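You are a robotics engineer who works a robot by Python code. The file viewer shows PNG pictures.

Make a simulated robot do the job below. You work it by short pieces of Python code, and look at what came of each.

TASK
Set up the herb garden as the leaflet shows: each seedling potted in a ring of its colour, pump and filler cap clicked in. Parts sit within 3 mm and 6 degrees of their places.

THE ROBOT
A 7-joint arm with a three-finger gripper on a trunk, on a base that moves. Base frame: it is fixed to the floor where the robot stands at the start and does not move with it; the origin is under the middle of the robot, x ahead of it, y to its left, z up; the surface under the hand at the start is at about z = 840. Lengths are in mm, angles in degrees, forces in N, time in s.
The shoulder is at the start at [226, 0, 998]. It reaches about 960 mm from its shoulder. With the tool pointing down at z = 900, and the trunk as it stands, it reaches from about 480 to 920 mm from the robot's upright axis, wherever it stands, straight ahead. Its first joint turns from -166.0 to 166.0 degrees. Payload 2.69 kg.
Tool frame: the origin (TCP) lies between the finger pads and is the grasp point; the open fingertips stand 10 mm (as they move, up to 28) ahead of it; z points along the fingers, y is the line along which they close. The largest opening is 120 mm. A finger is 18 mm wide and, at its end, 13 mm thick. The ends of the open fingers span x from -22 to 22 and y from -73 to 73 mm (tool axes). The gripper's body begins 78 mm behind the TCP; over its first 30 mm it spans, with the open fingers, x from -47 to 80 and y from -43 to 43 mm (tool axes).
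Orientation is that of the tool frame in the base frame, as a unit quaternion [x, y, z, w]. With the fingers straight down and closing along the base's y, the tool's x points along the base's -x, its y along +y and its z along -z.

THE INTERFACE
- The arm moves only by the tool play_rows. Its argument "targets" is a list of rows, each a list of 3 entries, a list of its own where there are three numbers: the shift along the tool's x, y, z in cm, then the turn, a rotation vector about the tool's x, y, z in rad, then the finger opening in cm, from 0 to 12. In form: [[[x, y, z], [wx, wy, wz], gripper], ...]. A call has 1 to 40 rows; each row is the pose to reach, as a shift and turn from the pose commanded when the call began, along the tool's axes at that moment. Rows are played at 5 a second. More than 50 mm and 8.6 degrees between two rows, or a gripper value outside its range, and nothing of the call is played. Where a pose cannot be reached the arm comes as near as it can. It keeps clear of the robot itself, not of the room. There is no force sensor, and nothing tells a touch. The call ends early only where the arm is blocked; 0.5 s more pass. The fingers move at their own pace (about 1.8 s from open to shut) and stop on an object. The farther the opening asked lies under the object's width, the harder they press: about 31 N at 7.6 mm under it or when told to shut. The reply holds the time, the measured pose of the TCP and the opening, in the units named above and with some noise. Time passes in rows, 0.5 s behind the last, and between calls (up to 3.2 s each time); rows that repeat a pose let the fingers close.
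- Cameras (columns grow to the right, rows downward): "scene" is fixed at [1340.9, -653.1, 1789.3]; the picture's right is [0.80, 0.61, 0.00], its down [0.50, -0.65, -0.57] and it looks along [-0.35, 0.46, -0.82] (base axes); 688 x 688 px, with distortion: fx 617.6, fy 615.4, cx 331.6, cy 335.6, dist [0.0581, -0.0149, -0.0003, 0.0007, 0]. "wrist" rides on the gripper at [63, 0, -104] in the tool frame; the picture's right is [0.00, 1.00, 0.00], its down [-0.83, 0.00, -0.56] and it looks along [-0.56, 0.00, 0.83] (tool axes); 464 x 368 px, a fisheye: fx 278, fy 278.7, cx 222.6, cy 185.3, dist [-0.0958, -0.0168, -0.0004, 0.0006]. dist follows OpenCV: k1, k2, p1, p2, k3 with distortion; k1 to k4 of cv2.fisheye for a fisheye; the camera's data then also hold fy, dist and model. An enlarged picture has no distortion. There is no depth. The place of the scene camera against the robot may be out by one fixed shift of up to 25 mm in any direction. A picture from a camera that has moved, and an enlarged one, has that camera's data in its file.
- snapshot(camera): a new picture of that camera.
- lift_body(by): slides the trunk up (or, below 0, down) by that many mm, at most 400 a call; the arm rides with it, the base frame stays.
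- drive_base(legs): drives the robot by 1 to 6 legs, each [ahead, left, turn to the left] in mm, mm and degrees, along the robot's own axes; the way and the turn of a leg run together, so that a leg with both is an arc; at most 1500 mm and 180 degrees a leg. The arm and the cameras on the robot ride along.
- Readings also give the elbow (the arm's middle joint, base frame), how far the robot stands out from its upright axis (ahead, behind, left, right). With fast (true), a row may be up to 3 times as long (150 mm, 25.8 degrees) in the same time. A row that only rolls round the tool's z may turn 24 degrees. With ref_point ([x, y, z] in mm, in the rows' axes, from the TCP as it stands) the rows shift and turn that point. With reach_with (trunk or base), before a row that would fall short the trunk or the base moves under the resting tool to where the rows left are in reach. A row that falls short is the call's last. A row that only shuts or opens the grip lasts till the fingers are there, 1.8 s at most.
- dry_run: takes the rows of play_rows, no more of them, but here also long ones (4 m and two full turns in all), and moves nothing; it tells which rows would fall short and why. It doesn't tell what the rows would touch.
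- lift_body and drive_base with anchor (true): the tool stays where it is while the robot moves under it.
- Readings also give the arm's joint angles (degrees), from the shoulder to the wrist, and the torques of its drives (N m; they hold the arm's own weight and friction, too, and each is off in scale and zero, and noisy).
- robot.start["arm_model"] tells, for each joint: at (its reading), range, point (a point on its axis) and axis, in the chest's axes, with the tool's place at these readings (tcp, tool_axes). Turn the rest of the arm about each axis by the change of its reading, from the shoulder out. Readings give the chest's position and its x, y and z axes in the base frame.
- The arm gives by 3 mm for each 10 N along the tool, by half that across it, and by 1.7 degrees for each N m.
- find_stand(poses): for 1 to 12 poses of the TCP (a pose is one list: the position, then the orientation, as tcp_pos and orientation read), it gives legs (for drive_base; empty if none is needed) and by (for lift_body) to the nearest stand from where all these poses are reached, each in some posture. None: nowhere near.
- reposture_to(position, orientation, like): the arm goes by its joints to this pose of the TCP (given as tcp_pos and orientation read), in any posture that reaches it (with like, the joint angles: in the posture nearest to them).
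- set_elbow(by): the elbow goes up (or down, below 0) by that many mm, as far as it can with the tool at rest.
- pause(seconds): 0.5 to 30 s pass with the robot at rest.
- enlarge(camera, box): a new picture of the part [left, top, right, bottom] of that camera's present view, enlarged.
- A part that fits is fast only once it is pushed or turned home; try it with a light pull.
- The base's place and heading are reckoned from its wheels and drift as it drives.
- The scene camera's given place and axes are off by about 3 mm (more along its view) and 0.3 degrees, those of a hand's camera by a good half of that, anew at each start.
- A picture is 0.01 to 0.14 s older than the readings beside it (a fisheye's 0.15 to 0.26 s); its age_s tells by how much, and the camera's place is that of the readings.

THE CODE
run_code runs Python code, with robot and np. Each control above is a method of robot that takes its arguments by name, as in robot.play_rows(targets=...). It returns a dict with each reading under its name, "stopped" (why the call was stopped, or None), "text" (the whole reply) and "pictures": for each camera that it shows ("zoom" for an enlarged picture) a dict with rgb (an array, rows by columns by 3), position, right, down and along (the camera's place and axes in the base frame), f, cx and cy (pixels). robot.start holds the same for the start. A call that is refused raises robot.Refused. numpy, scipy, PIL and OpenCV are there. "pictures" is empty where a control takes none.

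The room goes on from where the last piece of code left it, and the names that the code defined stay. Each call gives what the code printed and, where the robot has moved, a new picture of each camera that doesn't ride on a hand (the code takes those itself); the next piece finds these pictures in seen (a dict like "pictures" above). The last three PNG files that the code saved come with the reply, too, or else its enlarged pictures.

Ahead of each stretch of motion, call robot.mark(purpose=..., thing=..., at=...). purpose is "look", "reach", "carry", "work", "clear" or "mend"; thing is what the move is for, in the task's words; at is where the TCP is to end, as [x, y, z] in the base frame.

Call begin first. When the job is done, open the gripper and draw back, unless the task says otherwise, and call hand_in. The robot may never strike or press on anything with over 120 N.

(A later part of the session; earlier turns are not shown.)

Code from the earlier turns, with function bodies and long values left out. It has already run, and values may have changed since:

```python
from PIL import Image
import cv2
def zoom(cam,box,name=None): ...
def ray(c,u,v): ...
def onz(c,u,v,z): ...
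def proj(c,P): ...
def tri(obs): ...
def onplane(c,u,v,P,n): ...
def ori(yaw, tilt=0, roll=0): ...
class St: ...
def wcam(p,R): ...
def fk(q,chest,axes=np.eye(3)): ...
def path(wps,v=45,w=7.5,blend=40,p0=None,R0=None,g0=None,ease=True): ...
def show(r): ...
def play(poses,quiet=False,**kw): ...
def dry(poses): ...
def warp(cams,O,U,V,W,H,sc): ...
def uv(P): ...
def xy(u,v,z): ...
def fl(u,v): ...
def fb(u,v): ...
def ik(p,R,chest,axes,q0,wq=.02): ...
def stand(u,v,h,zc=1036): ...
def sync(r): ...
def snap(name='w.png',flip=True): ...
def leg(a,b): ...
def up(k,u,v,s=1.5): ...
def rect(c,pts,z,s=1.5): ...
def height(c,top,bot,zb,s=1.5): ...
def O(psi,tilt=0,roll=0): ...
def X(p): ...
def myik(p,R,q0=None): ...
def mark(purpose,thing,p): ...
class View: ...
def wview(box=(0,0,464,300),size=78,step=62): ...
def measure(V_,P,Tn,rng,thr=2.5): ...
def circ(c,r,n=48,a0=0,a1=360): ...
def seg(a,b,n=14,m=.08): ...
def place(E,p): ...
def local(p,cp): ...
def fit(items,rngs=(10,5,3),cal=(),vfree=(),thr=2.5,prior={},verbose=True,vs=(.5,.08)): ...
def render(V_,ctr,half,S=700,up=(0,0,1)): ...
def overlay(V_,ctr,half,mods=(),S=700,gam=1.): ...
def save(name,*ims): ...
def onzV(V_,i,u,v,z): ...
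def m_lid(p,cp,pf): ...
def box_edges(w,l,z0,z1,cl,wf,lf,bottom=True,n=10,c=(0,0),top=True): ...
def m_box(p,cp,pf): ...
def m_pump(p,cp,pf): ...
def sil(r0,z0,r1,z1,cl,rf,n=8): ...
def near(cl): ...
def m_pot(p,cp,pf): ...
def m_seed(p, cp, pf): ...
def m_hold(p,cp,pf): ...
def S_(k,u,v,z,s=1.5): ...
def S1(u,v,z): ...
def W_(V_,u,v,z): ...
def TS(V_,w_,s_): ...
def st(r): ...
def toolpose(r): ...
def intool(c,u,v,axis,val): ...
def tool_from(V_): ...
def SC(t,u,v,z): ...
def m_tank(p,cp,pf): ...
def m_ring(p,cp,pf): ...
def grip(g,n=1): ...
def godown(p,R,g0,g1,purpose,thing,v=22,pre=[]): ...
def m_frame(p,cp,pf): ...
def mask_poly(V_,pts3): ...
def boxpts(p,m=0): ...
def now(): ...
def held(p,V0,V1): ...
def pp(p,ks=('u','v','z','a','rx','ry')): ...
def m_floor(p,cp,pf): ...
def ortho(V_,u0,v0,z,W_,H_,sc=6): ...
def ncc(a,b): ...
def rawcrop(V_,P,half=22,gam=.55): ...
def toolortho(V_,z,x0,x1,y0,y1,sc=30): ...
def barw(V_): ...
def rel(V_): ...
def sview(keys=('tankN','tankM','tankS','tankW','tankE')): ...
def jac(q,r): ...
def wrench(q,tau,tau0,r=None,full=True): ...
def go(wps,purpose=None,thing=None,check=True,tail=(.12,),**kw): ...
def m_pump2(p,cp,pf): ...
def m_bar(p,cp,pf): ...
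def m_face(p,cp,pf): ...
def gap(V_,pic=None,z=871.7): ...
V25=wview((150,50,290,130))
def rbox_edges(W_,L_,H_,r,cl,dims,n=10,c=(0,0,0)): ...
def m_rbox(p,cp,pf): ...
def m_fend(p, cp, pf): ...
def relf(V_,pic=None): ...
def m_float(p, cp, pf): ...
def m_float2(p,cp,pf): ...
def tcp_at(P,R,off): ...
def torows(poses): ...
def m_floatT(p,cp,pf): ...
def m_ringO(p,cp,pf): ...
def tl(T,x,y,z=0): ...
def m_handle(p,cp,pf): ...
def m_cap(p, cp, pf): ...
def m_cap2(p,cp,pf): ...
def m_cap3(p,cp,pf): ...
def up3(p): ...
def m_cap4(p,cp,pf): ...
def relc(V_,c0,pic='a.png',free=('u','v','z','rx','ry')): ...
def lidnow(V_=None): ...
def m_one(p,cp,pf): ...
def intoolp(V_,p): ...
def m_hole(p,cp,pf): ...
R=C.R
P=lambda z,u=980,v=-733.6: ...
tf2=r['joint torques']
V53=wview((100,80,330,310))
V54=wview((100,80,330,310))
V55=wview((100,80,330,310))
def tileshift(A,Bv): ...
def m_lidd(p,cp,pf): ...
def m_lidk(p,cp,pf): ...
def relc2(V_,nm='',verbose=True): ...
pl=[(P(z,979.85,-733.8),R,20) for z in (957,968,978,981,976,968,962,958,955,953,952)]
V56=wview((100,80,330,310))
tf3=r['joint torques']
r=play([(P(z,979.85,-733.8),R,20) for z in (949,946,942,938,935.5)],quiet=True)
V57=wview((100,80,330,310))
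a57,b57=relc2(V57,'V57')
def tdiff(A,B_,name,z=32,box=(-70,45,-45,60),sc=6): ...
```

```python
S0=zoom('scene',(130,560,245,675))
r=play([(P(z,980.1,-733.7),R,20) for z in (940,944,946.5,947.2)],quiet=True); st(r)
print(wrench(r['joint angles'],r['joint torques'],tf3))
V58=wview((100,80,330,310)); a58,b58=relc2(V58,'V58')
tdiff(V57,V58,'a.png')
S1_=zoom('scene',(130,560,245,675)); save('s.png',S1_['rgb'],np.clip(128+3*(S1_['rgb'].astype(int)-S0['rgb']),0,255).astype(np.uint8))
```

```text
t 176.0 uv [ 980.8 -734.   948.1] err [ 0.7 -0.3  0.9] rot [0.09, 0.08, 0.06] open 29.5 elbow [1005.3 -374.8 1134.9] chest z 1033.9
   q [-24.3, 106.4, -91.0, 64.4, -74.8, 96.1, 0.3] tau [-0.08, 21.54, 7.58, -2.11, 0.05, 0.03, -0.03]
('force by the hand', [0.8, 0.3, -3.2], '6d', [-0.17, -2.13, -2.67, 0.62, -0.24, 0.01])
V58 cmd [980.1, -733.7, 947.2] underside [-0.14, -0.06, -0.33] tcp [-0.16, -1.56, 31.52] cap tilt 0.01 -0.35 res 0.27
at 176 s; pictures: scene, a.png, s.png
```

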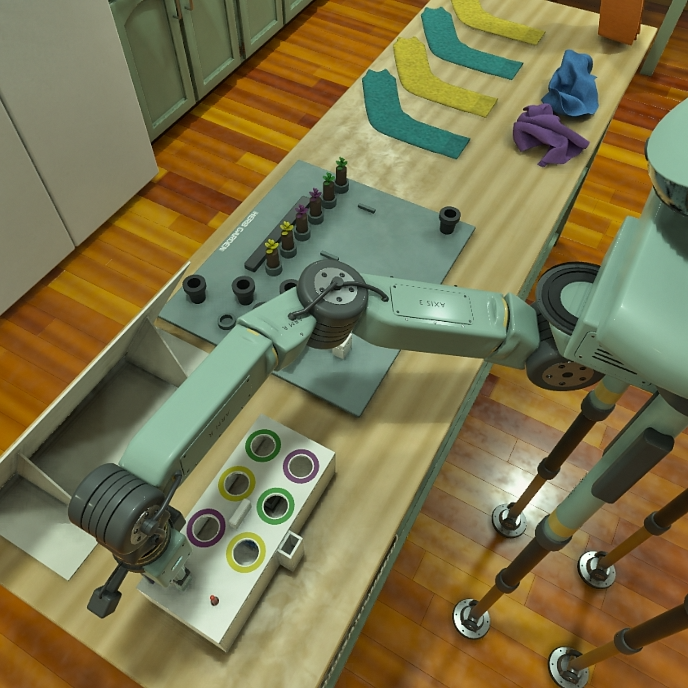

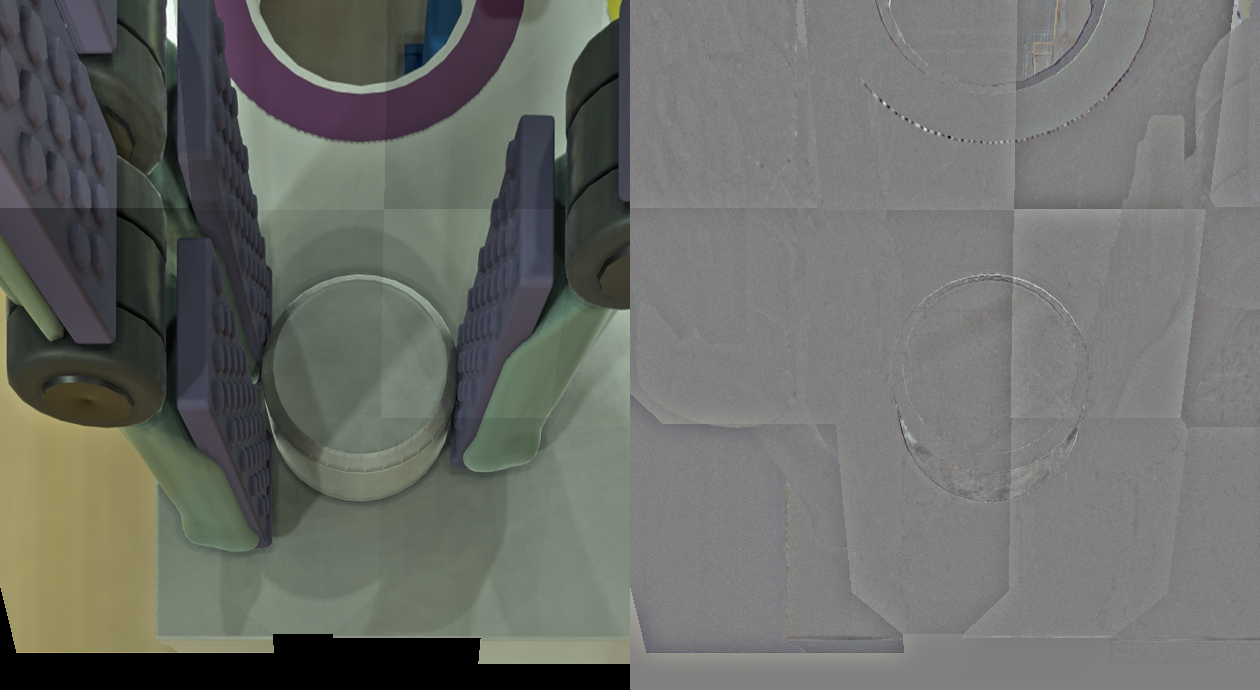

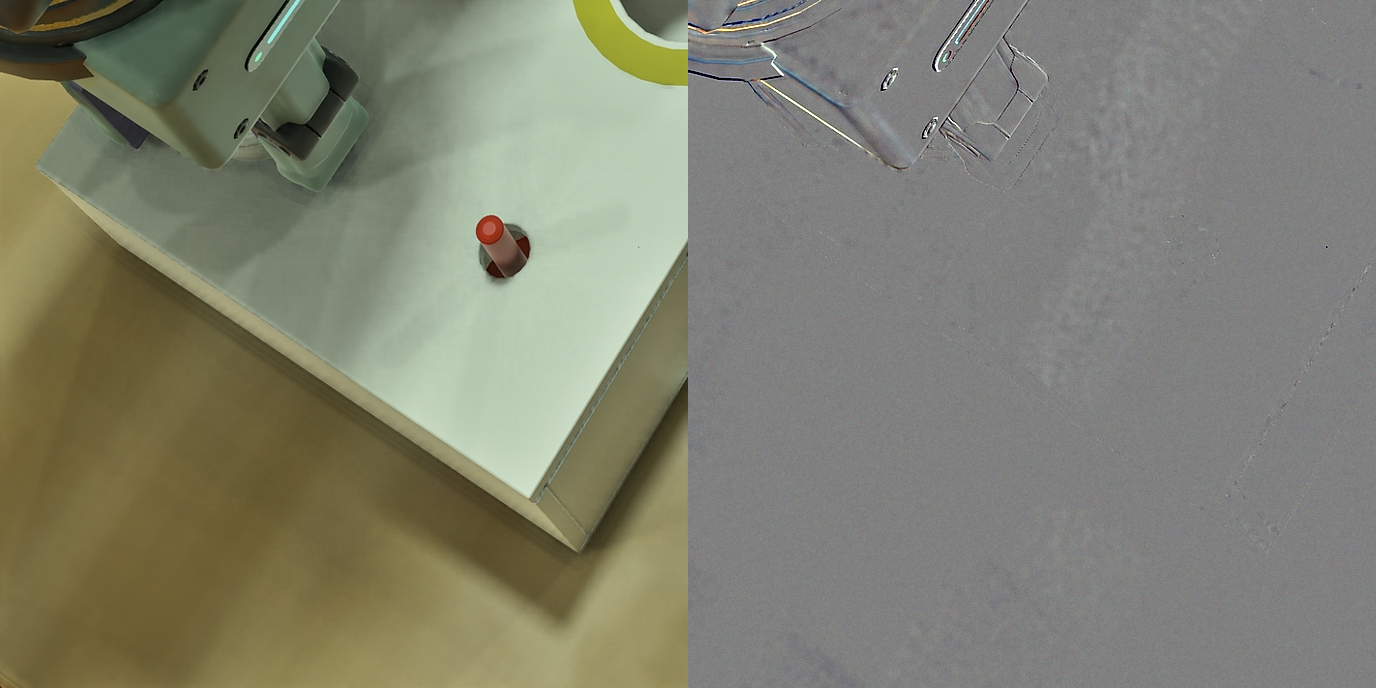

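```python
S0=S1_
mark('work','filler cap',X((980.2,-733.7,949.8)))
r=play([(P(z,980.2,-733.7),R,20) for z in (948.5,949.4,949.9,949.9)],quiet=True); st(r)
print(wrench(r['joint angles'],r['joint torques'],tf3))
V59=wview((100,80,330,310)); a59,b59=relc2(V59,'V59')
tdiff(V58,V59,'a.png')
S1_=zoom('scene',(130,560,245,675)); save('s.png',S1_['rgb'],np.clip(128+3*(S1_['rgb'].astype(int)-S0['rgb']),0,255).astype(np.uint8))
```

```text
t 176.9 uv [ 980.8 -734.1  948.5] err [ 0.6 -0.4 -1.4] rot [0.09, 0.08, 0.06] open 29.5 elbow [1006.9 -377.8 1133.9] chest z 1034.0
   q [-24.3, 106.5, -91.0, 64.4, -74.8, 96.1, 0.3] tau [0.48, 24.42, 8.91, -2.49, -0.07, -0.02, -0.02]
('force by the hand', [0.2, 0.3, 1.8], '6d', [0.18, 0.18, 1.85, 0.03, -0.02, -0.0])
V59 cmd [980.2, -733.7, 949.9] underside [-0.12, -0.08, -0.18] tcp [-0.15, -1.57, 31.68] cap tilt -0.05 -0.39 res 0.26
at 177 s; pictures: scene, a.png, s.png
```

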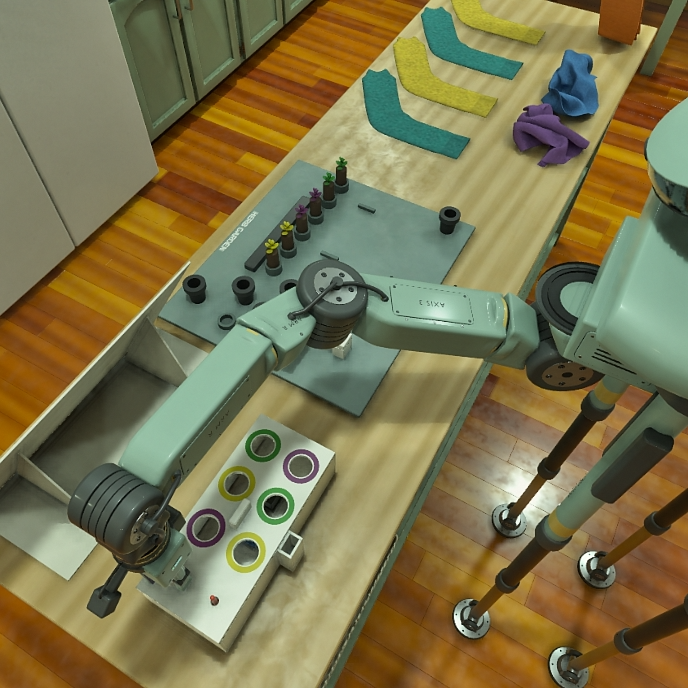

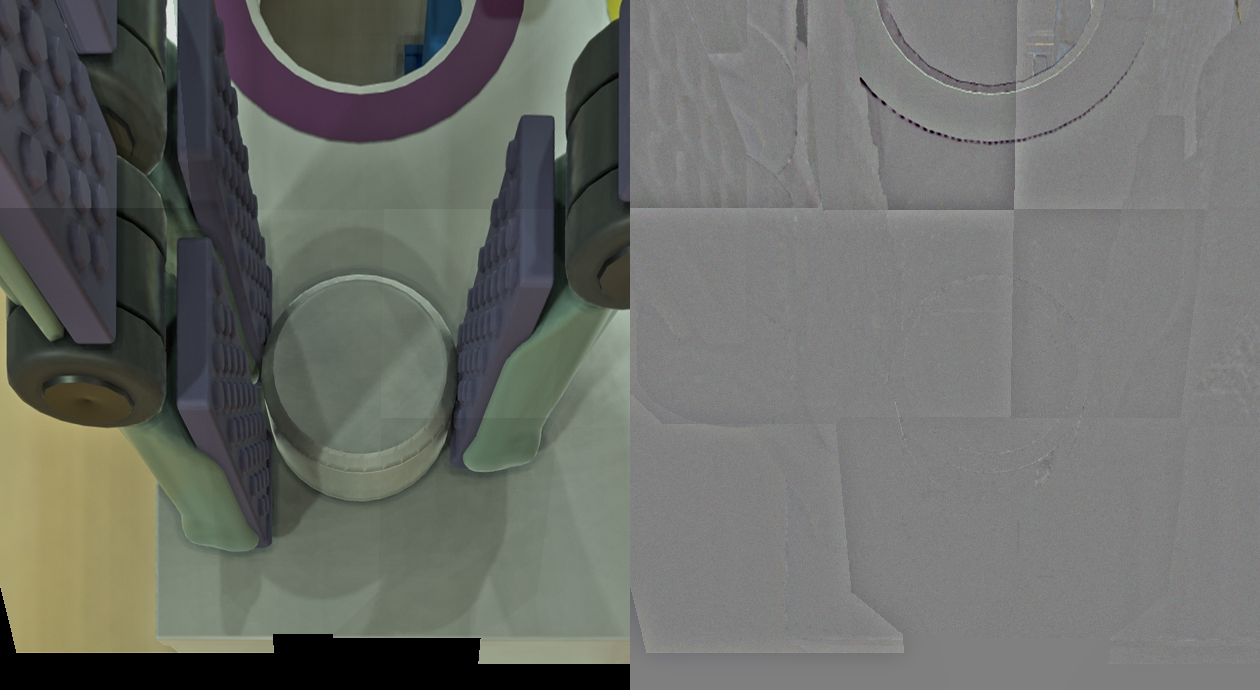

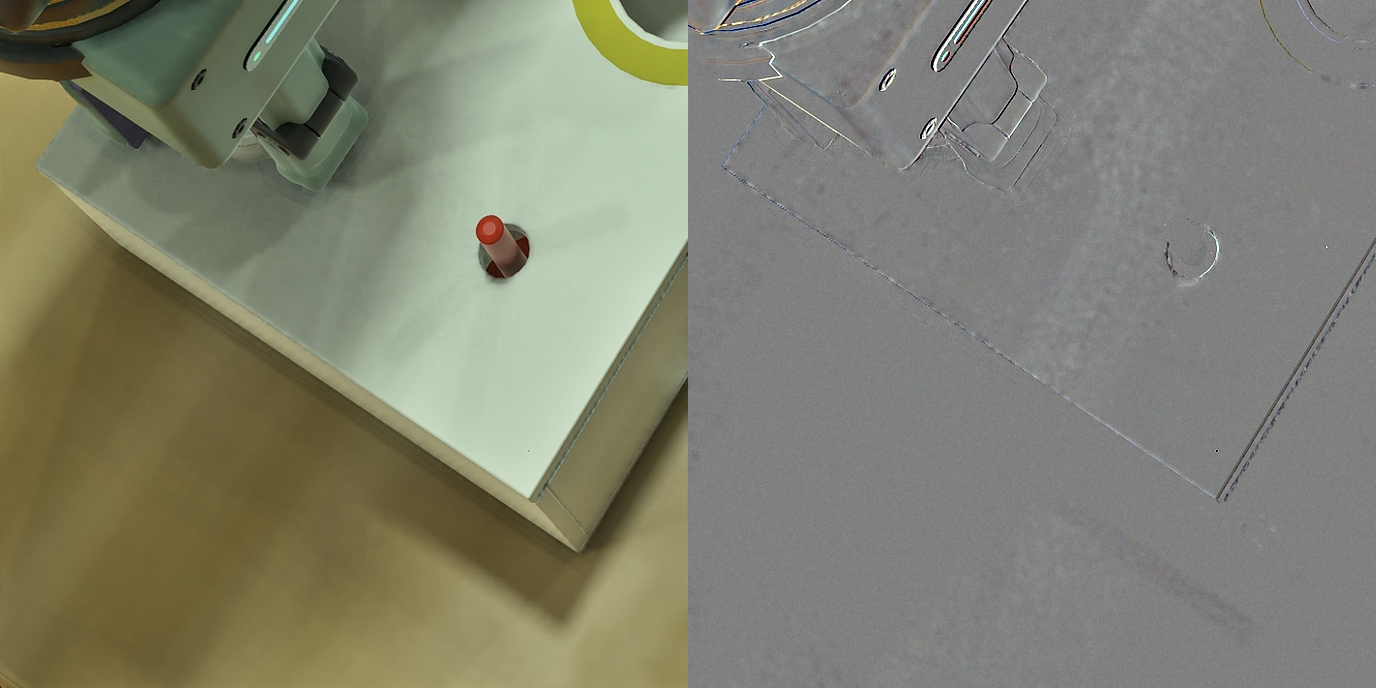

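```python
mark('clear','filler cap',X((980.2,-733.7,947)))
r=play([(P(948,980.2,-733.7),R,20),(P(946,980.2,-733.7),R,20),(P(946,980.2,-733.7),R,42)],quiet=True); st(r)
Vs=[(k,v) for k,v in globals().items() if isinstance(v,View) and v.kind=='wrist' and hasattr(v,'read')]
seen_=set()
for k,v in sorted(Vs,key=lambda kv:kv[1].read['time']):
    if id(v) in seen_: continue
    seen_.add(id(v)); tp,TR=tool_from(v); print(k,'t',v.read['time'],'tcp',tp.round(1).tolist(),'cmd',v.cmd[0].round(1).tolist(),'open',v.read['opening'],'zaxis',TR[:,2].round(2).tolist(),'n',len(v.tiles),'tau2',v.read['joint torques'][1])
save('a.png',snap(None)['rgb'][::-1,::-1])
```

```text
t 178.2 uv [ 979.9 -733.8  945. ] err [-0.3 -0.1 -1. ] rot [0.17, 0.15, 0.06] open 42.6 elbow [1007.4 -378.7 1134. ] chest z 1034.1
   q [-24.4, 106.2, -91.2, 64.2, -74.9, 96.0, 0.2] tau [0.33, 23.21, 8.45, -2.38, -0.11, -0.05, 0.0]
V5 t 40.7 tcp [759.9, -165.4, 1015.4] cmd [760.0, -165.0, 1015.0] open 120.1 zaxis [-0.0, 0.0, -1.0] n 40 tau2 19.24
V6 t 42.4 tcp [658.9, -108.7, 935.1] cmd [657.2, -110.2, 935.0] open 54.4 zaxis [0.0, -0.0, -1.0] n 25 tau2 24.78
V7 t 49.2 tcp [1011.2, -554.9, 935.3] cmd [1012.5, -554.5, 935.0] open 30.1 zaxis [0.0, -0.0, -1.0] n 30 tau2 16.23
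V8 t 50.4 tcp [1012.2, -553.8, 892.7] cmd [1012.4, -553.4, 893.5] open 30.1 zaxis [0.0, -0.0, -1.0] n 4 tau2 16.7
V9 t 54.5 tcp [1011.3, -552.9, 883.8] cmd [1011.3, -552.2, 868.0] open 30.1 zaxis [-0.01, -0.01, -1.0] n 4 tau2 7.41
V10 t 55.7 tcp [1012.4, -552.8, 889.4] cmd [1011.3, -553.8, 888.0] open 30.1 zaxis [-0.0, -0.0, -1.0] n 4 tau2 16.96
V11 t 57.7 tcp [1011.8, -554.4, 884.7] cmd [1011.3, -553.6, 883.5] open 30.1 zaxis [-0.0, -0.0, -1.0] n 4 tau2 16.17
V11w t 57.7 tcp [1011.8, -554.4, 884.7] cmd [1011.3, -553.6, 883.5] open 30.1 zaxis [-0.0, -0.0, -1.0] n 35 tau2 16.17
V12 t 59.3 tcp [1011.4, -554.5, 881.4] cmd [1011.3, -553.4, 862.0] open 30.1 zaxis [-0.0, -0.01, -1.0] n 4 tau2 5.41
V13 t 61.0 tcp [1011.3, -553.4, 884.0] cmd [1011.3, -553.8, 883.7] open 30.1 zaxis [-0.0, 0.0, -1.0] n 4 tau2 16.91
V14 t 62.5 tcp [1011.5, -553.6, 934.8] cmd [1011.5, -553.8, 935.0] open 30.1 zaxis [-0.0, 0.0, -1.0] n 6 tau2 16.91
V15 t 64.6 tcp [1010.5, -554.3, 882.6] cmd [1011.3, -553.9, 882.3] open 30.1 zaxis [-0.0, 0.0, -1.0] n 4 tau2 16.31
V16 t 66.4 tcp [1011.6, -554.4, 880.3] cmd [1011.3, -553.9, 868.0] open 30.1 zaxis [-0.0, -0.0, -1.0] n 4 tau2 9.66
V17 t 68.0 tcp [1010.7, -554.5, 881.4] cmd [1011.3, -553.9, 881.9] open 30.1 zaxis [0.0, -0.0, -1.0] n 4 tau2 16.62
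V18 t 68.9 tcp [1010.7, -554.2, 882.3] cmd [1011.2, -554.2, 883.1] open 30.1 zaxis [0.0, 0.0, -1.0] n 4 tau2 16.98
V19 t 71.4 tcp [1012.0, -555.2, 880.2] cmd [1011.3, -554.2, 877.0] open 30.1 zaxis [-0.0, -0.0, -1.0] n 4 tau2 14.83
V20 t 74.2 tcp [1011.0, -553.5, 912.9] cmd [1011.3, -554.2, 914.0] open 0.2 zaxis [0.0, -0.0, -1.0] n 9 tau2 16.55
V21 t 76.4 tcp [1011.2, -553.7, 902.3] cmd [1011.6, -554.2, 882.0] open 0.2 zaxis [-0.01, -0.01, -1.0] n 4 tau2 3.15
V22 t 77.7 tcp [1008.8, -556.1, 903.3] cmd [1007.8, -555.8, 901.2] open 0.2 zaxis [-0.01, -0.01, -1.0] n 4 tau2 13.55
V23 t 80.6 tcp [1012.6, -553.1, 883.2] cmd [1011.2, -554.4, 884.0] open 44.1 zaxis [0.0, 0.0, -1.0] n 4 tau2 16.23
V24 t 82.0 tcp [1011.1, -553.5, 883.2] cmd [1010.0, -554.4, 884.0] open 30.0 zaxis [0.0, 0.0, -1.0] n 4 tau2 16.46
V25 t 83.1 tcp [1011.1, -553.5, 883.2] cmd [1010.0, -554.4, 885.6] open 30.0 zaxis [0.0, 0.0, -1.0] n 4 tau2 17.18
V26 t 84.2 tcp [1010.6, -553.1, 884.5] cmd [1010.0, -554.4, 887.2] open 30.0 zaxis [0.0, 0.0, -1.0] n 4 tau2 16.58
V27 t 87.1 tcp [1011.2, -553.4, 882.5] cmd [1011.3, -554.0, 872.0] open 30.0 zaxis [0.0, 0.0, -1.0] n 4 tau2 10.78
V28 t 88.0 tcp [1010.4, -554.8, 881.0] cmd [1011.3, -554.2, 881.0] open 41.8 zaxis [0.0, 0.0, -1.0] n 4 tau2 17.08
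V29 t 92.6 tcp [958.6, 44.6, 926.8] cmd [959.1, 44.3, 925.0] open 36.0 zaxis [0.0, 0.0, -1.0] n 4 tau2 15.71
V30 t 94.1 tcp [1001.0, -13.5, 924.1] cmd [1001.2, -14.1, 922.0] open 36.0 zaxis [0.0, 0.01, -1.0] n 4 tau2 13.09
V31 t 101.0 tcp [1013.7, -625.9, 909.9] cmd [1012.3, -624.3, 910.0] open 16.3 zaxis [0.0, 0.0, -1.0] n 9 tau2 18.58
V32 t 102.5 tcp [1013.6, -623.2, 895.8] cmd [1013.5, -622.7, 884.8] open 16.3 zaxis [-0.0, 0.0, -1.0] n 4 tau2 9.59
V33 t 103.8 tcp [1013.9, -623.6, 897.0] cmd [1014.0, -623.2, 898.3] open 16.3 zaxis [-0.0, 0.0, -1.0] n 4 tau2 18.87
V34 t 107.1 tcp [1015.8, -624.7, 890.9] cmd [1015.2, -624.4, 890.5] open 16.3 zaxis [-0.0, 0.0, -1.0] n 4 tau2 18.48
V35 t 108.8 tcp [1015.3, -624.2, 884.8] cmd [1014.3, -624.1, 884.5] open 29.9 zaxis [-0.0, 0.0, -1.0] n 6 tau2 18.74
V36 t 115.6 tcp [703.1, 89.3, 957.5] cmd [704.3, 90.3, 956.2] open 24.2 zaxis [-0.5, 0.0, -0.87] n 9 tau2 20.68
V37 t 124.2 tcp [1052.5, -730.5, 935.1] cmd [1051.4, -730.5, 934.2] open 5.6 zaxis [-0.5, 0.0, -0.87] n 4 tau2 20.2
V37w t 124.2 tcp [1052.5, -730.5, 935.1] cmd [1051.4, -730.5, 934.2] open 5.6 zaxis [-0.5, 0.0, -0.87] n 35 tau2 20.2
V38 t 125.5 tcp [1050.3, -729.7, 920.5] cmd [1049.1, -730.3, 920.5] open 5.6 zaxis [-0.5, -0.0, -0.87] n 8 tau2 20.52
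V39 t 127.0 tcp [1049.0, -731.1, 914.0] cmd [1049.1, -730.3, 914.6] open 20.0 zaxis [-0.5, 0.0, -0.87] n 4 tau2 21.24
V40 t 132.5 tcp [859.1, -5.9, 926.8] cmd [860.4, -6.3, 925.0] open 32.1 zaxis [-0.0, 0.0, -1.0] n 20 tau2 17.27
V41 t 141.7 tcp [1011.4, -622.2, 983.6] cmd [1012.5, -621.7, 984.0] open 12.2 zaxis [0.0, 0.0, -1.0] n 18 tau2 19.45
V42 t 149.2 tcp [1009.2, -192.1, 916.8] cmd [1010.2, -191.0, 915.0] open 45.6 zaxis [-0.0, 0.0, -1.0] n 6 tau2 12.25
V43 t 155.2 tcp [982.1, -731.5, 964.3] cmd [980.8, -731.1, 964.0] open 29.5 zaxis [0.0, 0.01, -1.0] n 20 tau2 23.55
V44 t 157.3 tcp [981.1, -733.6, 948.4] cmd [980.9, -730.0, 935.0] open 29.5 zaxis [-0.01, -0.01, -1.0] n 12 tau2 8.24
V45 t 158.8 tcp [980.9, -734.9, 947.1] cmd [981.3, -736.3, 946.8] open 29.5 zaxis [-0.0, 0.01, -1.0] n 16 tau2 21.67
V46 t 160.0 tcp [981.7, -735.0, 945.0] cmd [980.9, -733.0, 941.0] open 29.5 zaxis [-0.0, -0.0, -1.0] n 16 tau2 18.54
V47 t 161.1 tcp [980.8, -733.8, 945.1] cmd [980.9, -733.2, 932.0] open 29.5 zaxis [-0.0, -0.01, -1.0] n 16 tau2 10.58
V48 t 162.8 tcp [981.1, -735.3, 946.1] cmd [980.9, -733.9, 946.3] open 29.5 zaxis [0.0, 0.0, -1.0] n 16 tau2 23.88
V49 t 164.8 tcp [981.0, -734.3, 957.1] cmd [980.9, -733.9, 957.5] open 29.5 zaxis [0.0, 0.0, -1.0] n 16 tau2 23.14
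V50 t 164.8 tcp [981.0, -734.3, 957.1] cmd [980.9, -733.9, 957.5] open 29.5 zaxis [0.0, 0.0, -1.0] n 25 tau2 23.14
V51 t 166.1 tcp [979.6, -733.9, 948.9] cmd [979.7, -733.7, 950.5] open 29.5 zaxis [0.0, 0.0, -1.0] n 16 tau2 23.23
V52 t 167.2 tcp [978.9, -732.7, 944.3] cmd [980.0, -733.6, 932.0] open 29.5 zaxis [-0.0, -0.0, -1.0] n 16 tau2 8.75
V53 t 169.1 tcp [980.8, -734.2, 949.7] cmd [980.0, -733.6, 949.0] open 29.5 zaxis [0.0, 0.0, -1.0] n 16 tau2 23.03
V54 t 170.1 tcp [980.8, -733.3, 948.7] cmd [980.0, -733.6, 937.5] open 29.5 zaxis [-0.0, -0.0, -1.0] n 16 tau2 10.78
V_ t 171.4 tcp [980.6, -733.1, 951.0] cmd [980.0, -733.6, 950.6] open 29.5 zaxis [-0.0, 0.0, -1.0] n 16 tau2 23.63
V56 t 174.0 tcp [980.2, -734.3, 952.2] cmd [979.8, -733.8, 952.0] open 29.5 zaxis [0.0, 0.0, -1.0] n 16 tau2 23.44
V57 t 175.2 tcp [981.9, -734.3, 946.9] cmd [979.8, -733.8, 935.5] open 29.5 zaxis [-0.0, -0.0, -1.0] n 16 tau2 9.72
V58 t 176.0 tcp [980.6, -735.6, 948.1] cmd [980.1, -733.7, 947.2] open 29.5 zaxis [-0.0, 0.0, -1.0] n 16 tau2 21.54
V59 t 176.9 tcp [980.6, -735.6, 948.5] cmd [980.2, -733.7, 949.9] open 29.5 zaxis [-0.0, 0.0, -1.0] n 16 tau2 24.42
at 178 s; pictures: scene, a.png
```

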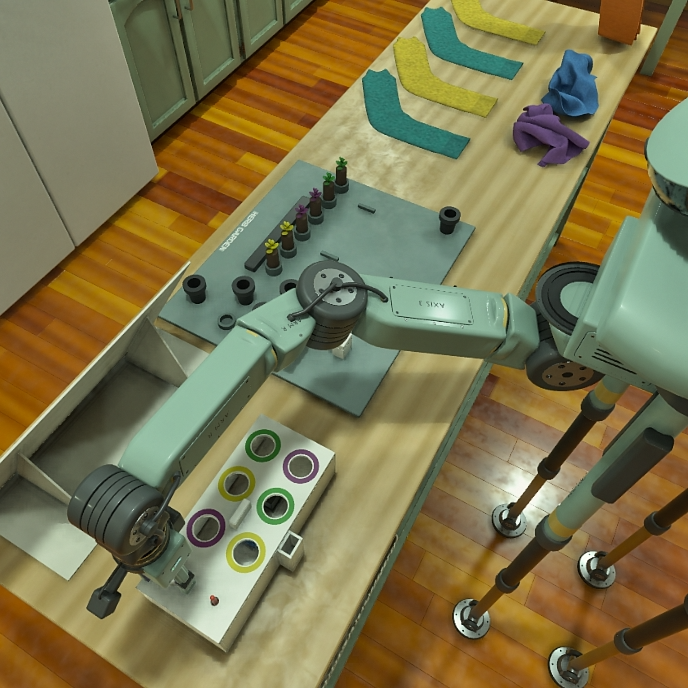

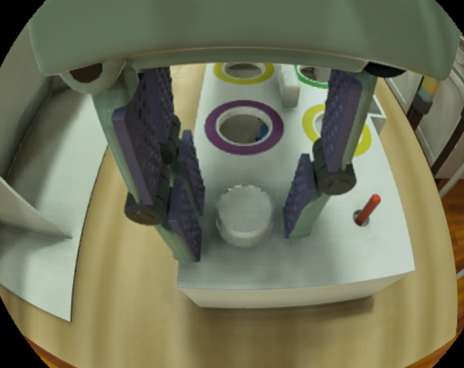

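```python
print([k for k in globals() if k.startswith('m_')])
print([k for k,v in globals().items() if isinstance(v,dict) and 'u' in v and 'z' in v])
ims=[overlay(globals()[n],(1011.5,-553,865),38,gam=.7,S=480) for n in ['V16','V19','V23','V24','V25','V26','V27','V28']]
Image.fromarray(np.concatenate([np.concatenate(ims[:4],1),np.concatenate(ims[4:],1)],0)).save('a.png')
```

```text
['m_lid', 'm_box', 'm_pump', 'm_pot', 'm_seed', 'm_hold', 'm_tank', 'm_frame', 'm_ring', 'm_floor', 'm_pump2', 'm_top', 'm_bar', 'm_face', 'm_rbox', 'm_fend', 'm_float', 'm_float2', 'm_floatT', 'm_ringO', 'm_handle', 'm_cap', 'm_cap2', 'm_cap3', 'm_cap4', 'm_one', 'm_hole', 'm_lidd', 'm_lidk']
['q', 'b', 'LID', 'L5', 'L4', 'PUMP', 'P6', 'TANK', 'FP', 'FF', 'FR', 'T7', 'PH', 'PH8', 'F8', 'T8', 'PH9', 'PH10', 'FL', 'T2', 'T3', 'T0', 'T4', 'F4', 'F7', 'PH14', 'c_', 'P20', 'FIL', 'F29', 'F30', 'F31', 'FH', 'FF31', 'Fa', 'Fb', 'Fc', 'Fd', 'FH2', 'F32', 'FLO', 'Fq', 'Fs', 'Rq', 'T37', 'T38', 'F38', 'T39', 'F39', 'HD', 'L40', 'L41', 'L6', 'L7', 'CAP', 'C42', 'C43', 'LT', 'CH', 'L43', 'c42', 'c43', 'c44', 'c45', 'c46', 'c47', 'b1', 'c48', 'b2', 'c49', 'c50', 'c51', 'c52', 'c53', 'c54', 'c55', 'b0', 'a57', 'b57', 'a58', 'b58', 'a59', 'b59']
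at 178 s; pictures: a.png
```

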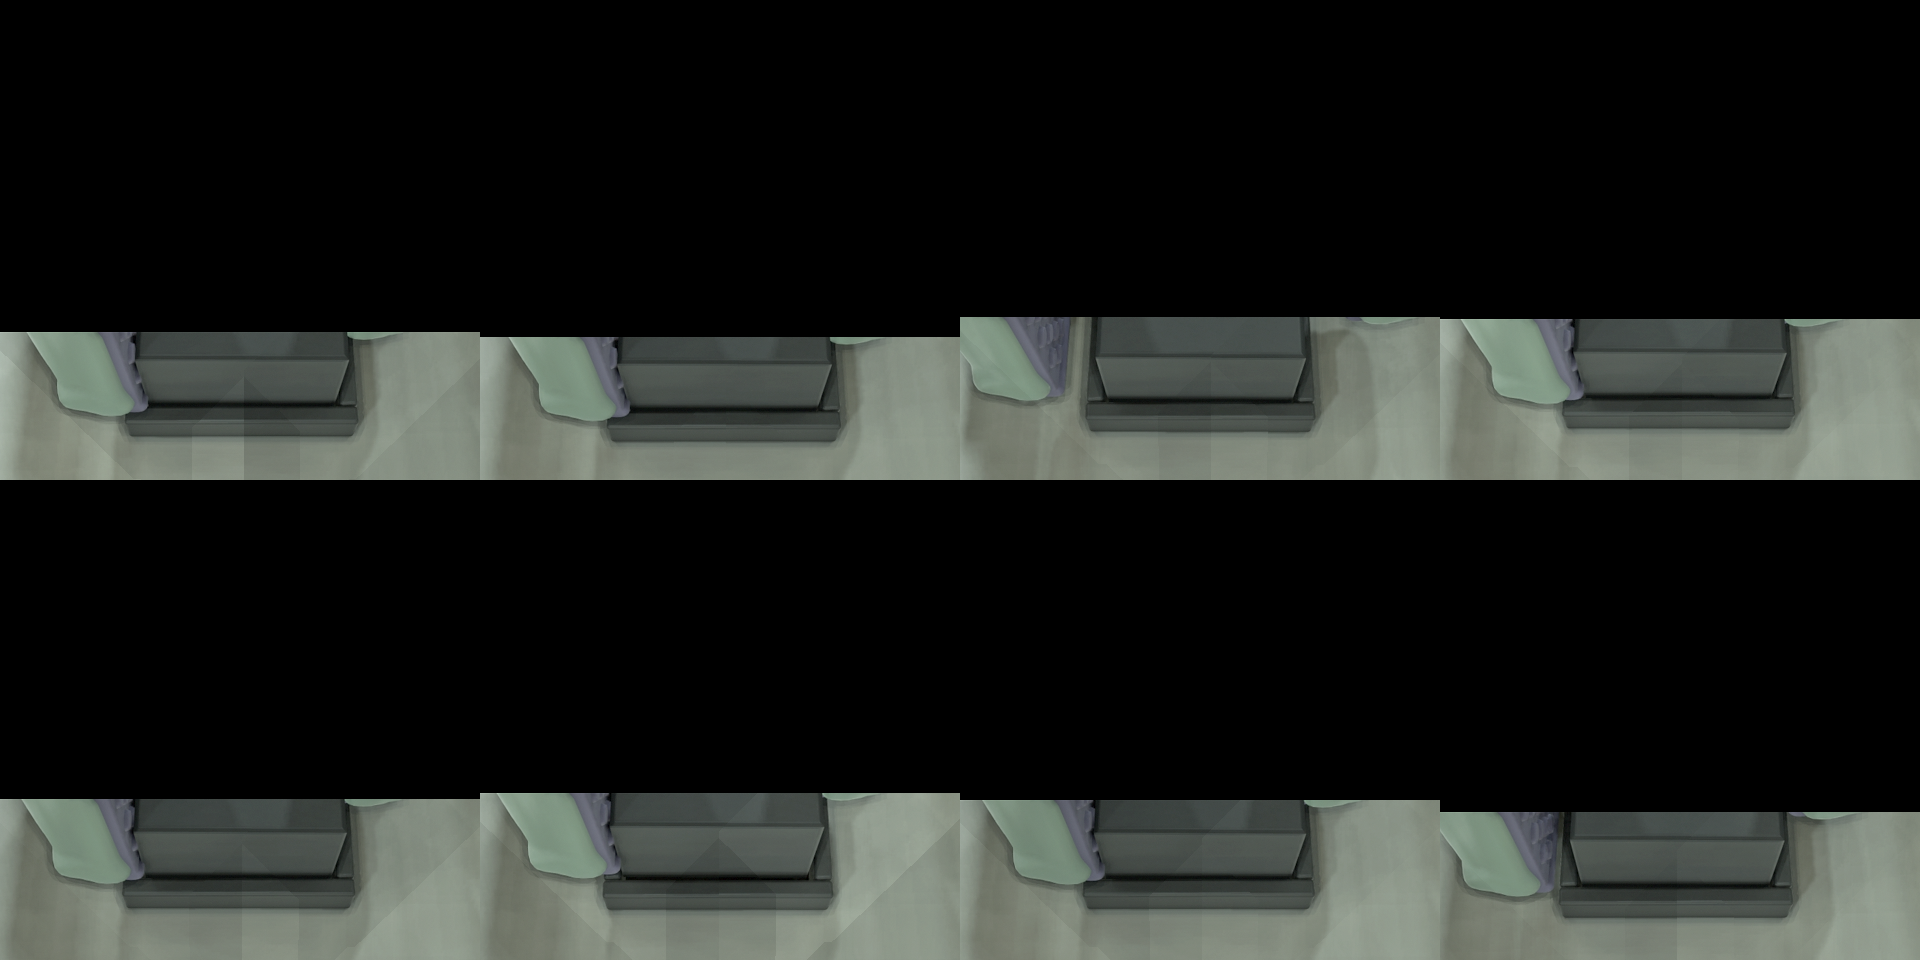

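```python
rd=lambda d:{k:round(float(v),2) for k,v in d.items()}
for n in ['PUMP','FP','PH','PH8','PH9','PH10','PH14','F8','P20','F4','F7','FL']: print(n,rd(globals()[n]))
ims=[overlay(globals()[n],(1011.5+20,-553,868),24,gam=.6,S=900)[250:750] for n in ['V25','V26','V27','V28']]
Image.fromarray(np.concatenate([np.concatenate(ims[:2],1),np.concatenate(ims[2:],1)],0)).save('a.png')
print(tool_from(V25)[1].round(2))
```

```text
PUMP {'u': 657.24, 'v': -110.15, 'z': 878.25, 'a': 52.71, 'W': 29.9, 'L': 39.79, 'H': 26.35, 'hn': 5.94, 'rn': 2.89}
FP {'u': 1011.2, 'v': -554.66, 'z': 850.68, 'a': 1.14, 'W': 31.69, 'L': 41.85, 't': 2.57, 'H': 8.72}
PH {'u': 1011.34, 'v': -555.81, 'z': 923.02, 'a': 1.4, 'W': 29.9, 'L': 39.79, 'H': 26.35, 'hn': 5.94, 'rn': 2.89, 'rx': 0.0, 'ry': 0.0}
PH8 {'u': 1012.31, 'v': -554.61, 'z': 880.43, 'a': 0.95, 'W': 29.9, 'L': 39.79, 'H': 26.35, 'hn': 5.94, 'rn': 2.89, 'rx': 0.0, 'ry': -0.11}
PH9 {'u': 1011.28, 'v': -553.8, 'z': 871.72, 'a': 1.0, 'W': 29.9, 'L': 39.79, 'H': 26.35, 'hn': 5.94, 'rn': 2.89, 'rx': -0.33, 'ry': 0.5}
PH10 {'u': 1012.44, 'v': -553.68, 'z': 877.19, 'a': 1.08, 'W': 29.9, 'L': 39.79, 'H': 26.35, 'hn': 5.94, 'rn': 2.89, 'rx': -0.03, 'ry': 0.12}
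PH14 {'u': 1011.48, 'v': -554.43, 'z': 925.96, 'a': 1.23, 'W': 29.9, 'L': 39.79, 'H': 23.59, 'hn': 5.94, 'rn': 2.89, 'rx': 0.22, 'ry': 0.16}
F8 {'u': 1011.2, 'v': -554.66, 'z': 850.68, 'a': 1.14, 'W': 31.69, 'L': 41.85, 't': 2.57, 'H': 8.72}
P20 {'u': 1011.66, 'v': -554.86, 'z': 871.51, 'a': 1.1, 'W': 29.9, 'L': 39.8, 'H': 18.0, 'hn': 5.94, 'rn': 2.89}
F4 {'u': 1013.09, 'v': -625.45, 'z': 850.71, 'a': 1.14, 'W': 41.32, 'L': 17.4, 't': 2.86, 'H': 10.21}
F7 {'u': 1012.53, 'v': -624.85, 'z': 852.55, 'a': 1.14, 'W': 41.32, 'L': 17.4, 't': 2.86, 'H': 10.21}
FL {'u': 1012.52, 'v': -619.69, 'a': 1.14, 'z': 842.31}
[[ 0. -1.  0.]
 [-1. -0.  0.]
 [-0. -0. -1.]]
at 178 s; pictures: a.png
```

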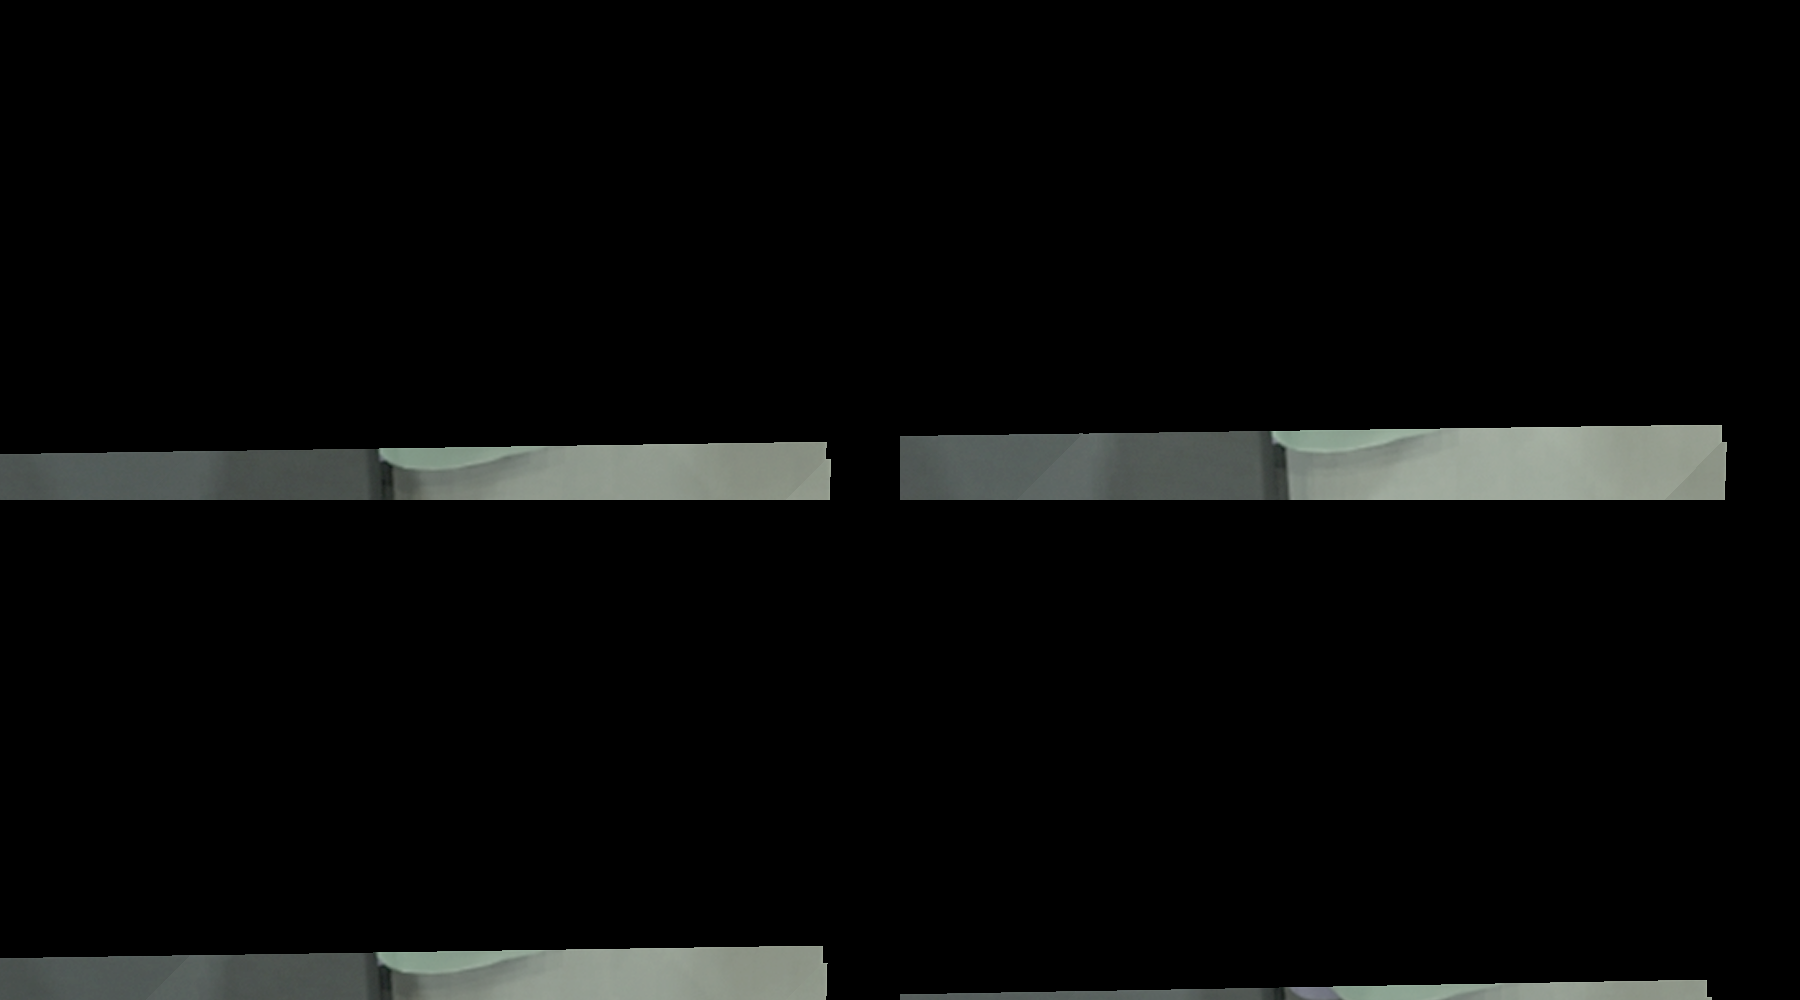

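```python
def relp(V_,nm):
    tp,TR=tool_from(V_); out=[]
    best=None
    for du in (-1,0,1):
      for dv in (-1,0,1):
        b=dict(u=1011.4+du,v=-554.6+dv,z=851.2,a=1.14,rx=0,ry=0); fit([(m_bar,b,['u','v','z'],[V_])],rngs=(10,6,4,3),thr=1.,verbose=False)
        P_,T_=m_bar(b,None,b); M,nn,ok,F=measure(V_,P_,T_,3,1.); e=np.abs(((V_.norm(P_)-M)*nn).sum(1)*F); e[~ok]=3; sc=np.minimum(e,2).mean()
        if best is None or sc<best[0]: best=(sc,b)
    sb,b=best; best=None
    for dz in (0,2,4,6):
        a=dict(b,z=b['z']+20.3+dz); fit([(m_face,a,['u','v','z'],[V_])],rngs=(10,6,4,3),thr=1.,verbose=False)
        P_,T_=m_face(a,None,a); M,nn,ok,F=measure(V_,P_,T_,3,1.); e=np.abs(((V_.norm(P_)-M)*nn).sum(1)*F); e[~ok]=3; sc=np.minimum(e,2).mean()
        if best is None or sc<best[0]: best=(sc,a)
    sa,a=best; d=local(b,tl(a,0,0,0)); 
    print(nm,'cmd z',V_.cmd[0][2].round(1),'open',V_.read['opening'],'rel',d.round(2).tolist(),'v+.33z',round(d[1]+.33*(d[2]-20.3),2),'tcp-bar z',round(tp[2]-b['z'],2),'tcp-pump',round(tp[2]-a['z'],2),'res',round(sb,2),round(sa,2)); return a,b
PR={}
for n in ['V9','V10','V11','V12','V13','V15','V16','V17','V18','V19','V20','V23','V24','V25','V26','V27','V28']: PR[n]=relp(globals()[n],n)
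ims=[overlay(globals()[n],tl(PR[n][1],0,-22,8),22,[(m_face,PR[n][0]),(m_bar,PR[n][1])],gam=.6,S=900)[250:750] for n in ['V25','V26','V27','V28']]
Image.fromarray(np.concatenate([np.concatenate(ims[:2],1),np.concatenate(ims[2:],1)],0)).save('a.png')
```

```text
V9 cmd z 868.0 open 30.1 rel [0.35, 1.26, 17.81] v+.33z 0.44 tcp-bar z 28.25 tcp-pump 10.45 res 0.29 0.51
V10 cmd z 888.0 open 30.1 rel [0.01, 1.43, 23.11] v+.33z 2.36 tcp-bar z 35.34 tcp-pump 12.23 res 0.47 0.22
V11 cmd z 883.5 open 30.1 rel [0.25, 0.48, 23.55] v+.33z 1.56 tcp-bar z 35.49 tcp-pump 11.94 res 0.51 0.3
V12 cmd z 862.0 open 30.1 rel [-0.05, -0.2, 21.58] v+.33z 0.22 tcp-bar z 28.82 tcp-pump 7.23 res 0.52 0.23
V13 cmd z 883.7 open 30.1 rel [-0.46, 0.33, 24.86] v+.33z 1.83 tcp-bar z 32.26 tcp-pump 7.39 res 0.55 0.32
V15 cmd z 882.3 open 30.1 rel [0.35, -0.15, 21.64] v+.33z 0.29 tcp-bar z 30.48 tcp-pump 8.84 res 0.49 0.29
V16 cmd z 868.0 open 30.1 rel [-0.02, -0.15, 20.12] v+.33z -0.21 tcp-bar z 28.67 tcp-pump 8.55 res 0.55 0.27
V17 cmd z 881.9 open 30.1 rel [-0.21, 0.12, 20.2] v+.33z 0.09 tcp-bar z 28.86 tcp-pump 8.66 res 0.59 0.21
V18 cmd z 883.1 open 30.1 rel [-0.42, 0.37, 21.84] v+.33z 0.88 tcp-bar z 30.58 tcp-pump 8.73 res 0.55 0.25
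V19 cmd z 877.0 open 30.1 rel [-0.01, -0.19, 21.6] v+.33z 0.24 tcp-bar z 28.79 tcp-pump 7.18 res 0.55 0.29
V20 cmd z 914.0 open 0.2 rel [0.02, 0.0, 21.51] v+.33z 0.4 tcp-bar z 61.07 tcp-pump 39.56 res 0.41 0.18
V23 cmd z 884.0 open 44.1 rel [0.03, 0.81, 19.87] v+.33z 0.67 tcp-bar z 32.62 tcp-pump 12.75 res 0.31 0.24
V24 cmd z 884.0 open 30.0 rel [0.03, 0.86, 21.07] v+.33z 1.11 tcp-bar z 30.66 tcp-pump 9.59 res 0.37 0.3
V25 cmd z 885.6 open 30.0 rel [0.02, 0.87, 21.02] v+.33z 1.1 tcp-bar z 30.64 tcp-pump 9.62 res 0.37 0.3
V26 cmd z 887.2 open 30.0 rel [0.1, 2.17, 18.98] v+.33z 1.74 tcp-bar z 29.97 tcp-pump 10.99 res 0.32 0.34
V27 cmd z 872.0 open 30.0 rel [0.07, 0.92, 21.06] v+.33z 1.17 tcp-bar z 30.6 tcp-pump 9.54 res 0.33 0.38
V28 cmd z 881.0 open 41.8 rel [-0.02, -0.17, 21.57] v+.33z 0.25 tcp-bar z 29.16 tcp-pump 7.59 res 0.51 0.19
at 178 s; pictures: a.png
```

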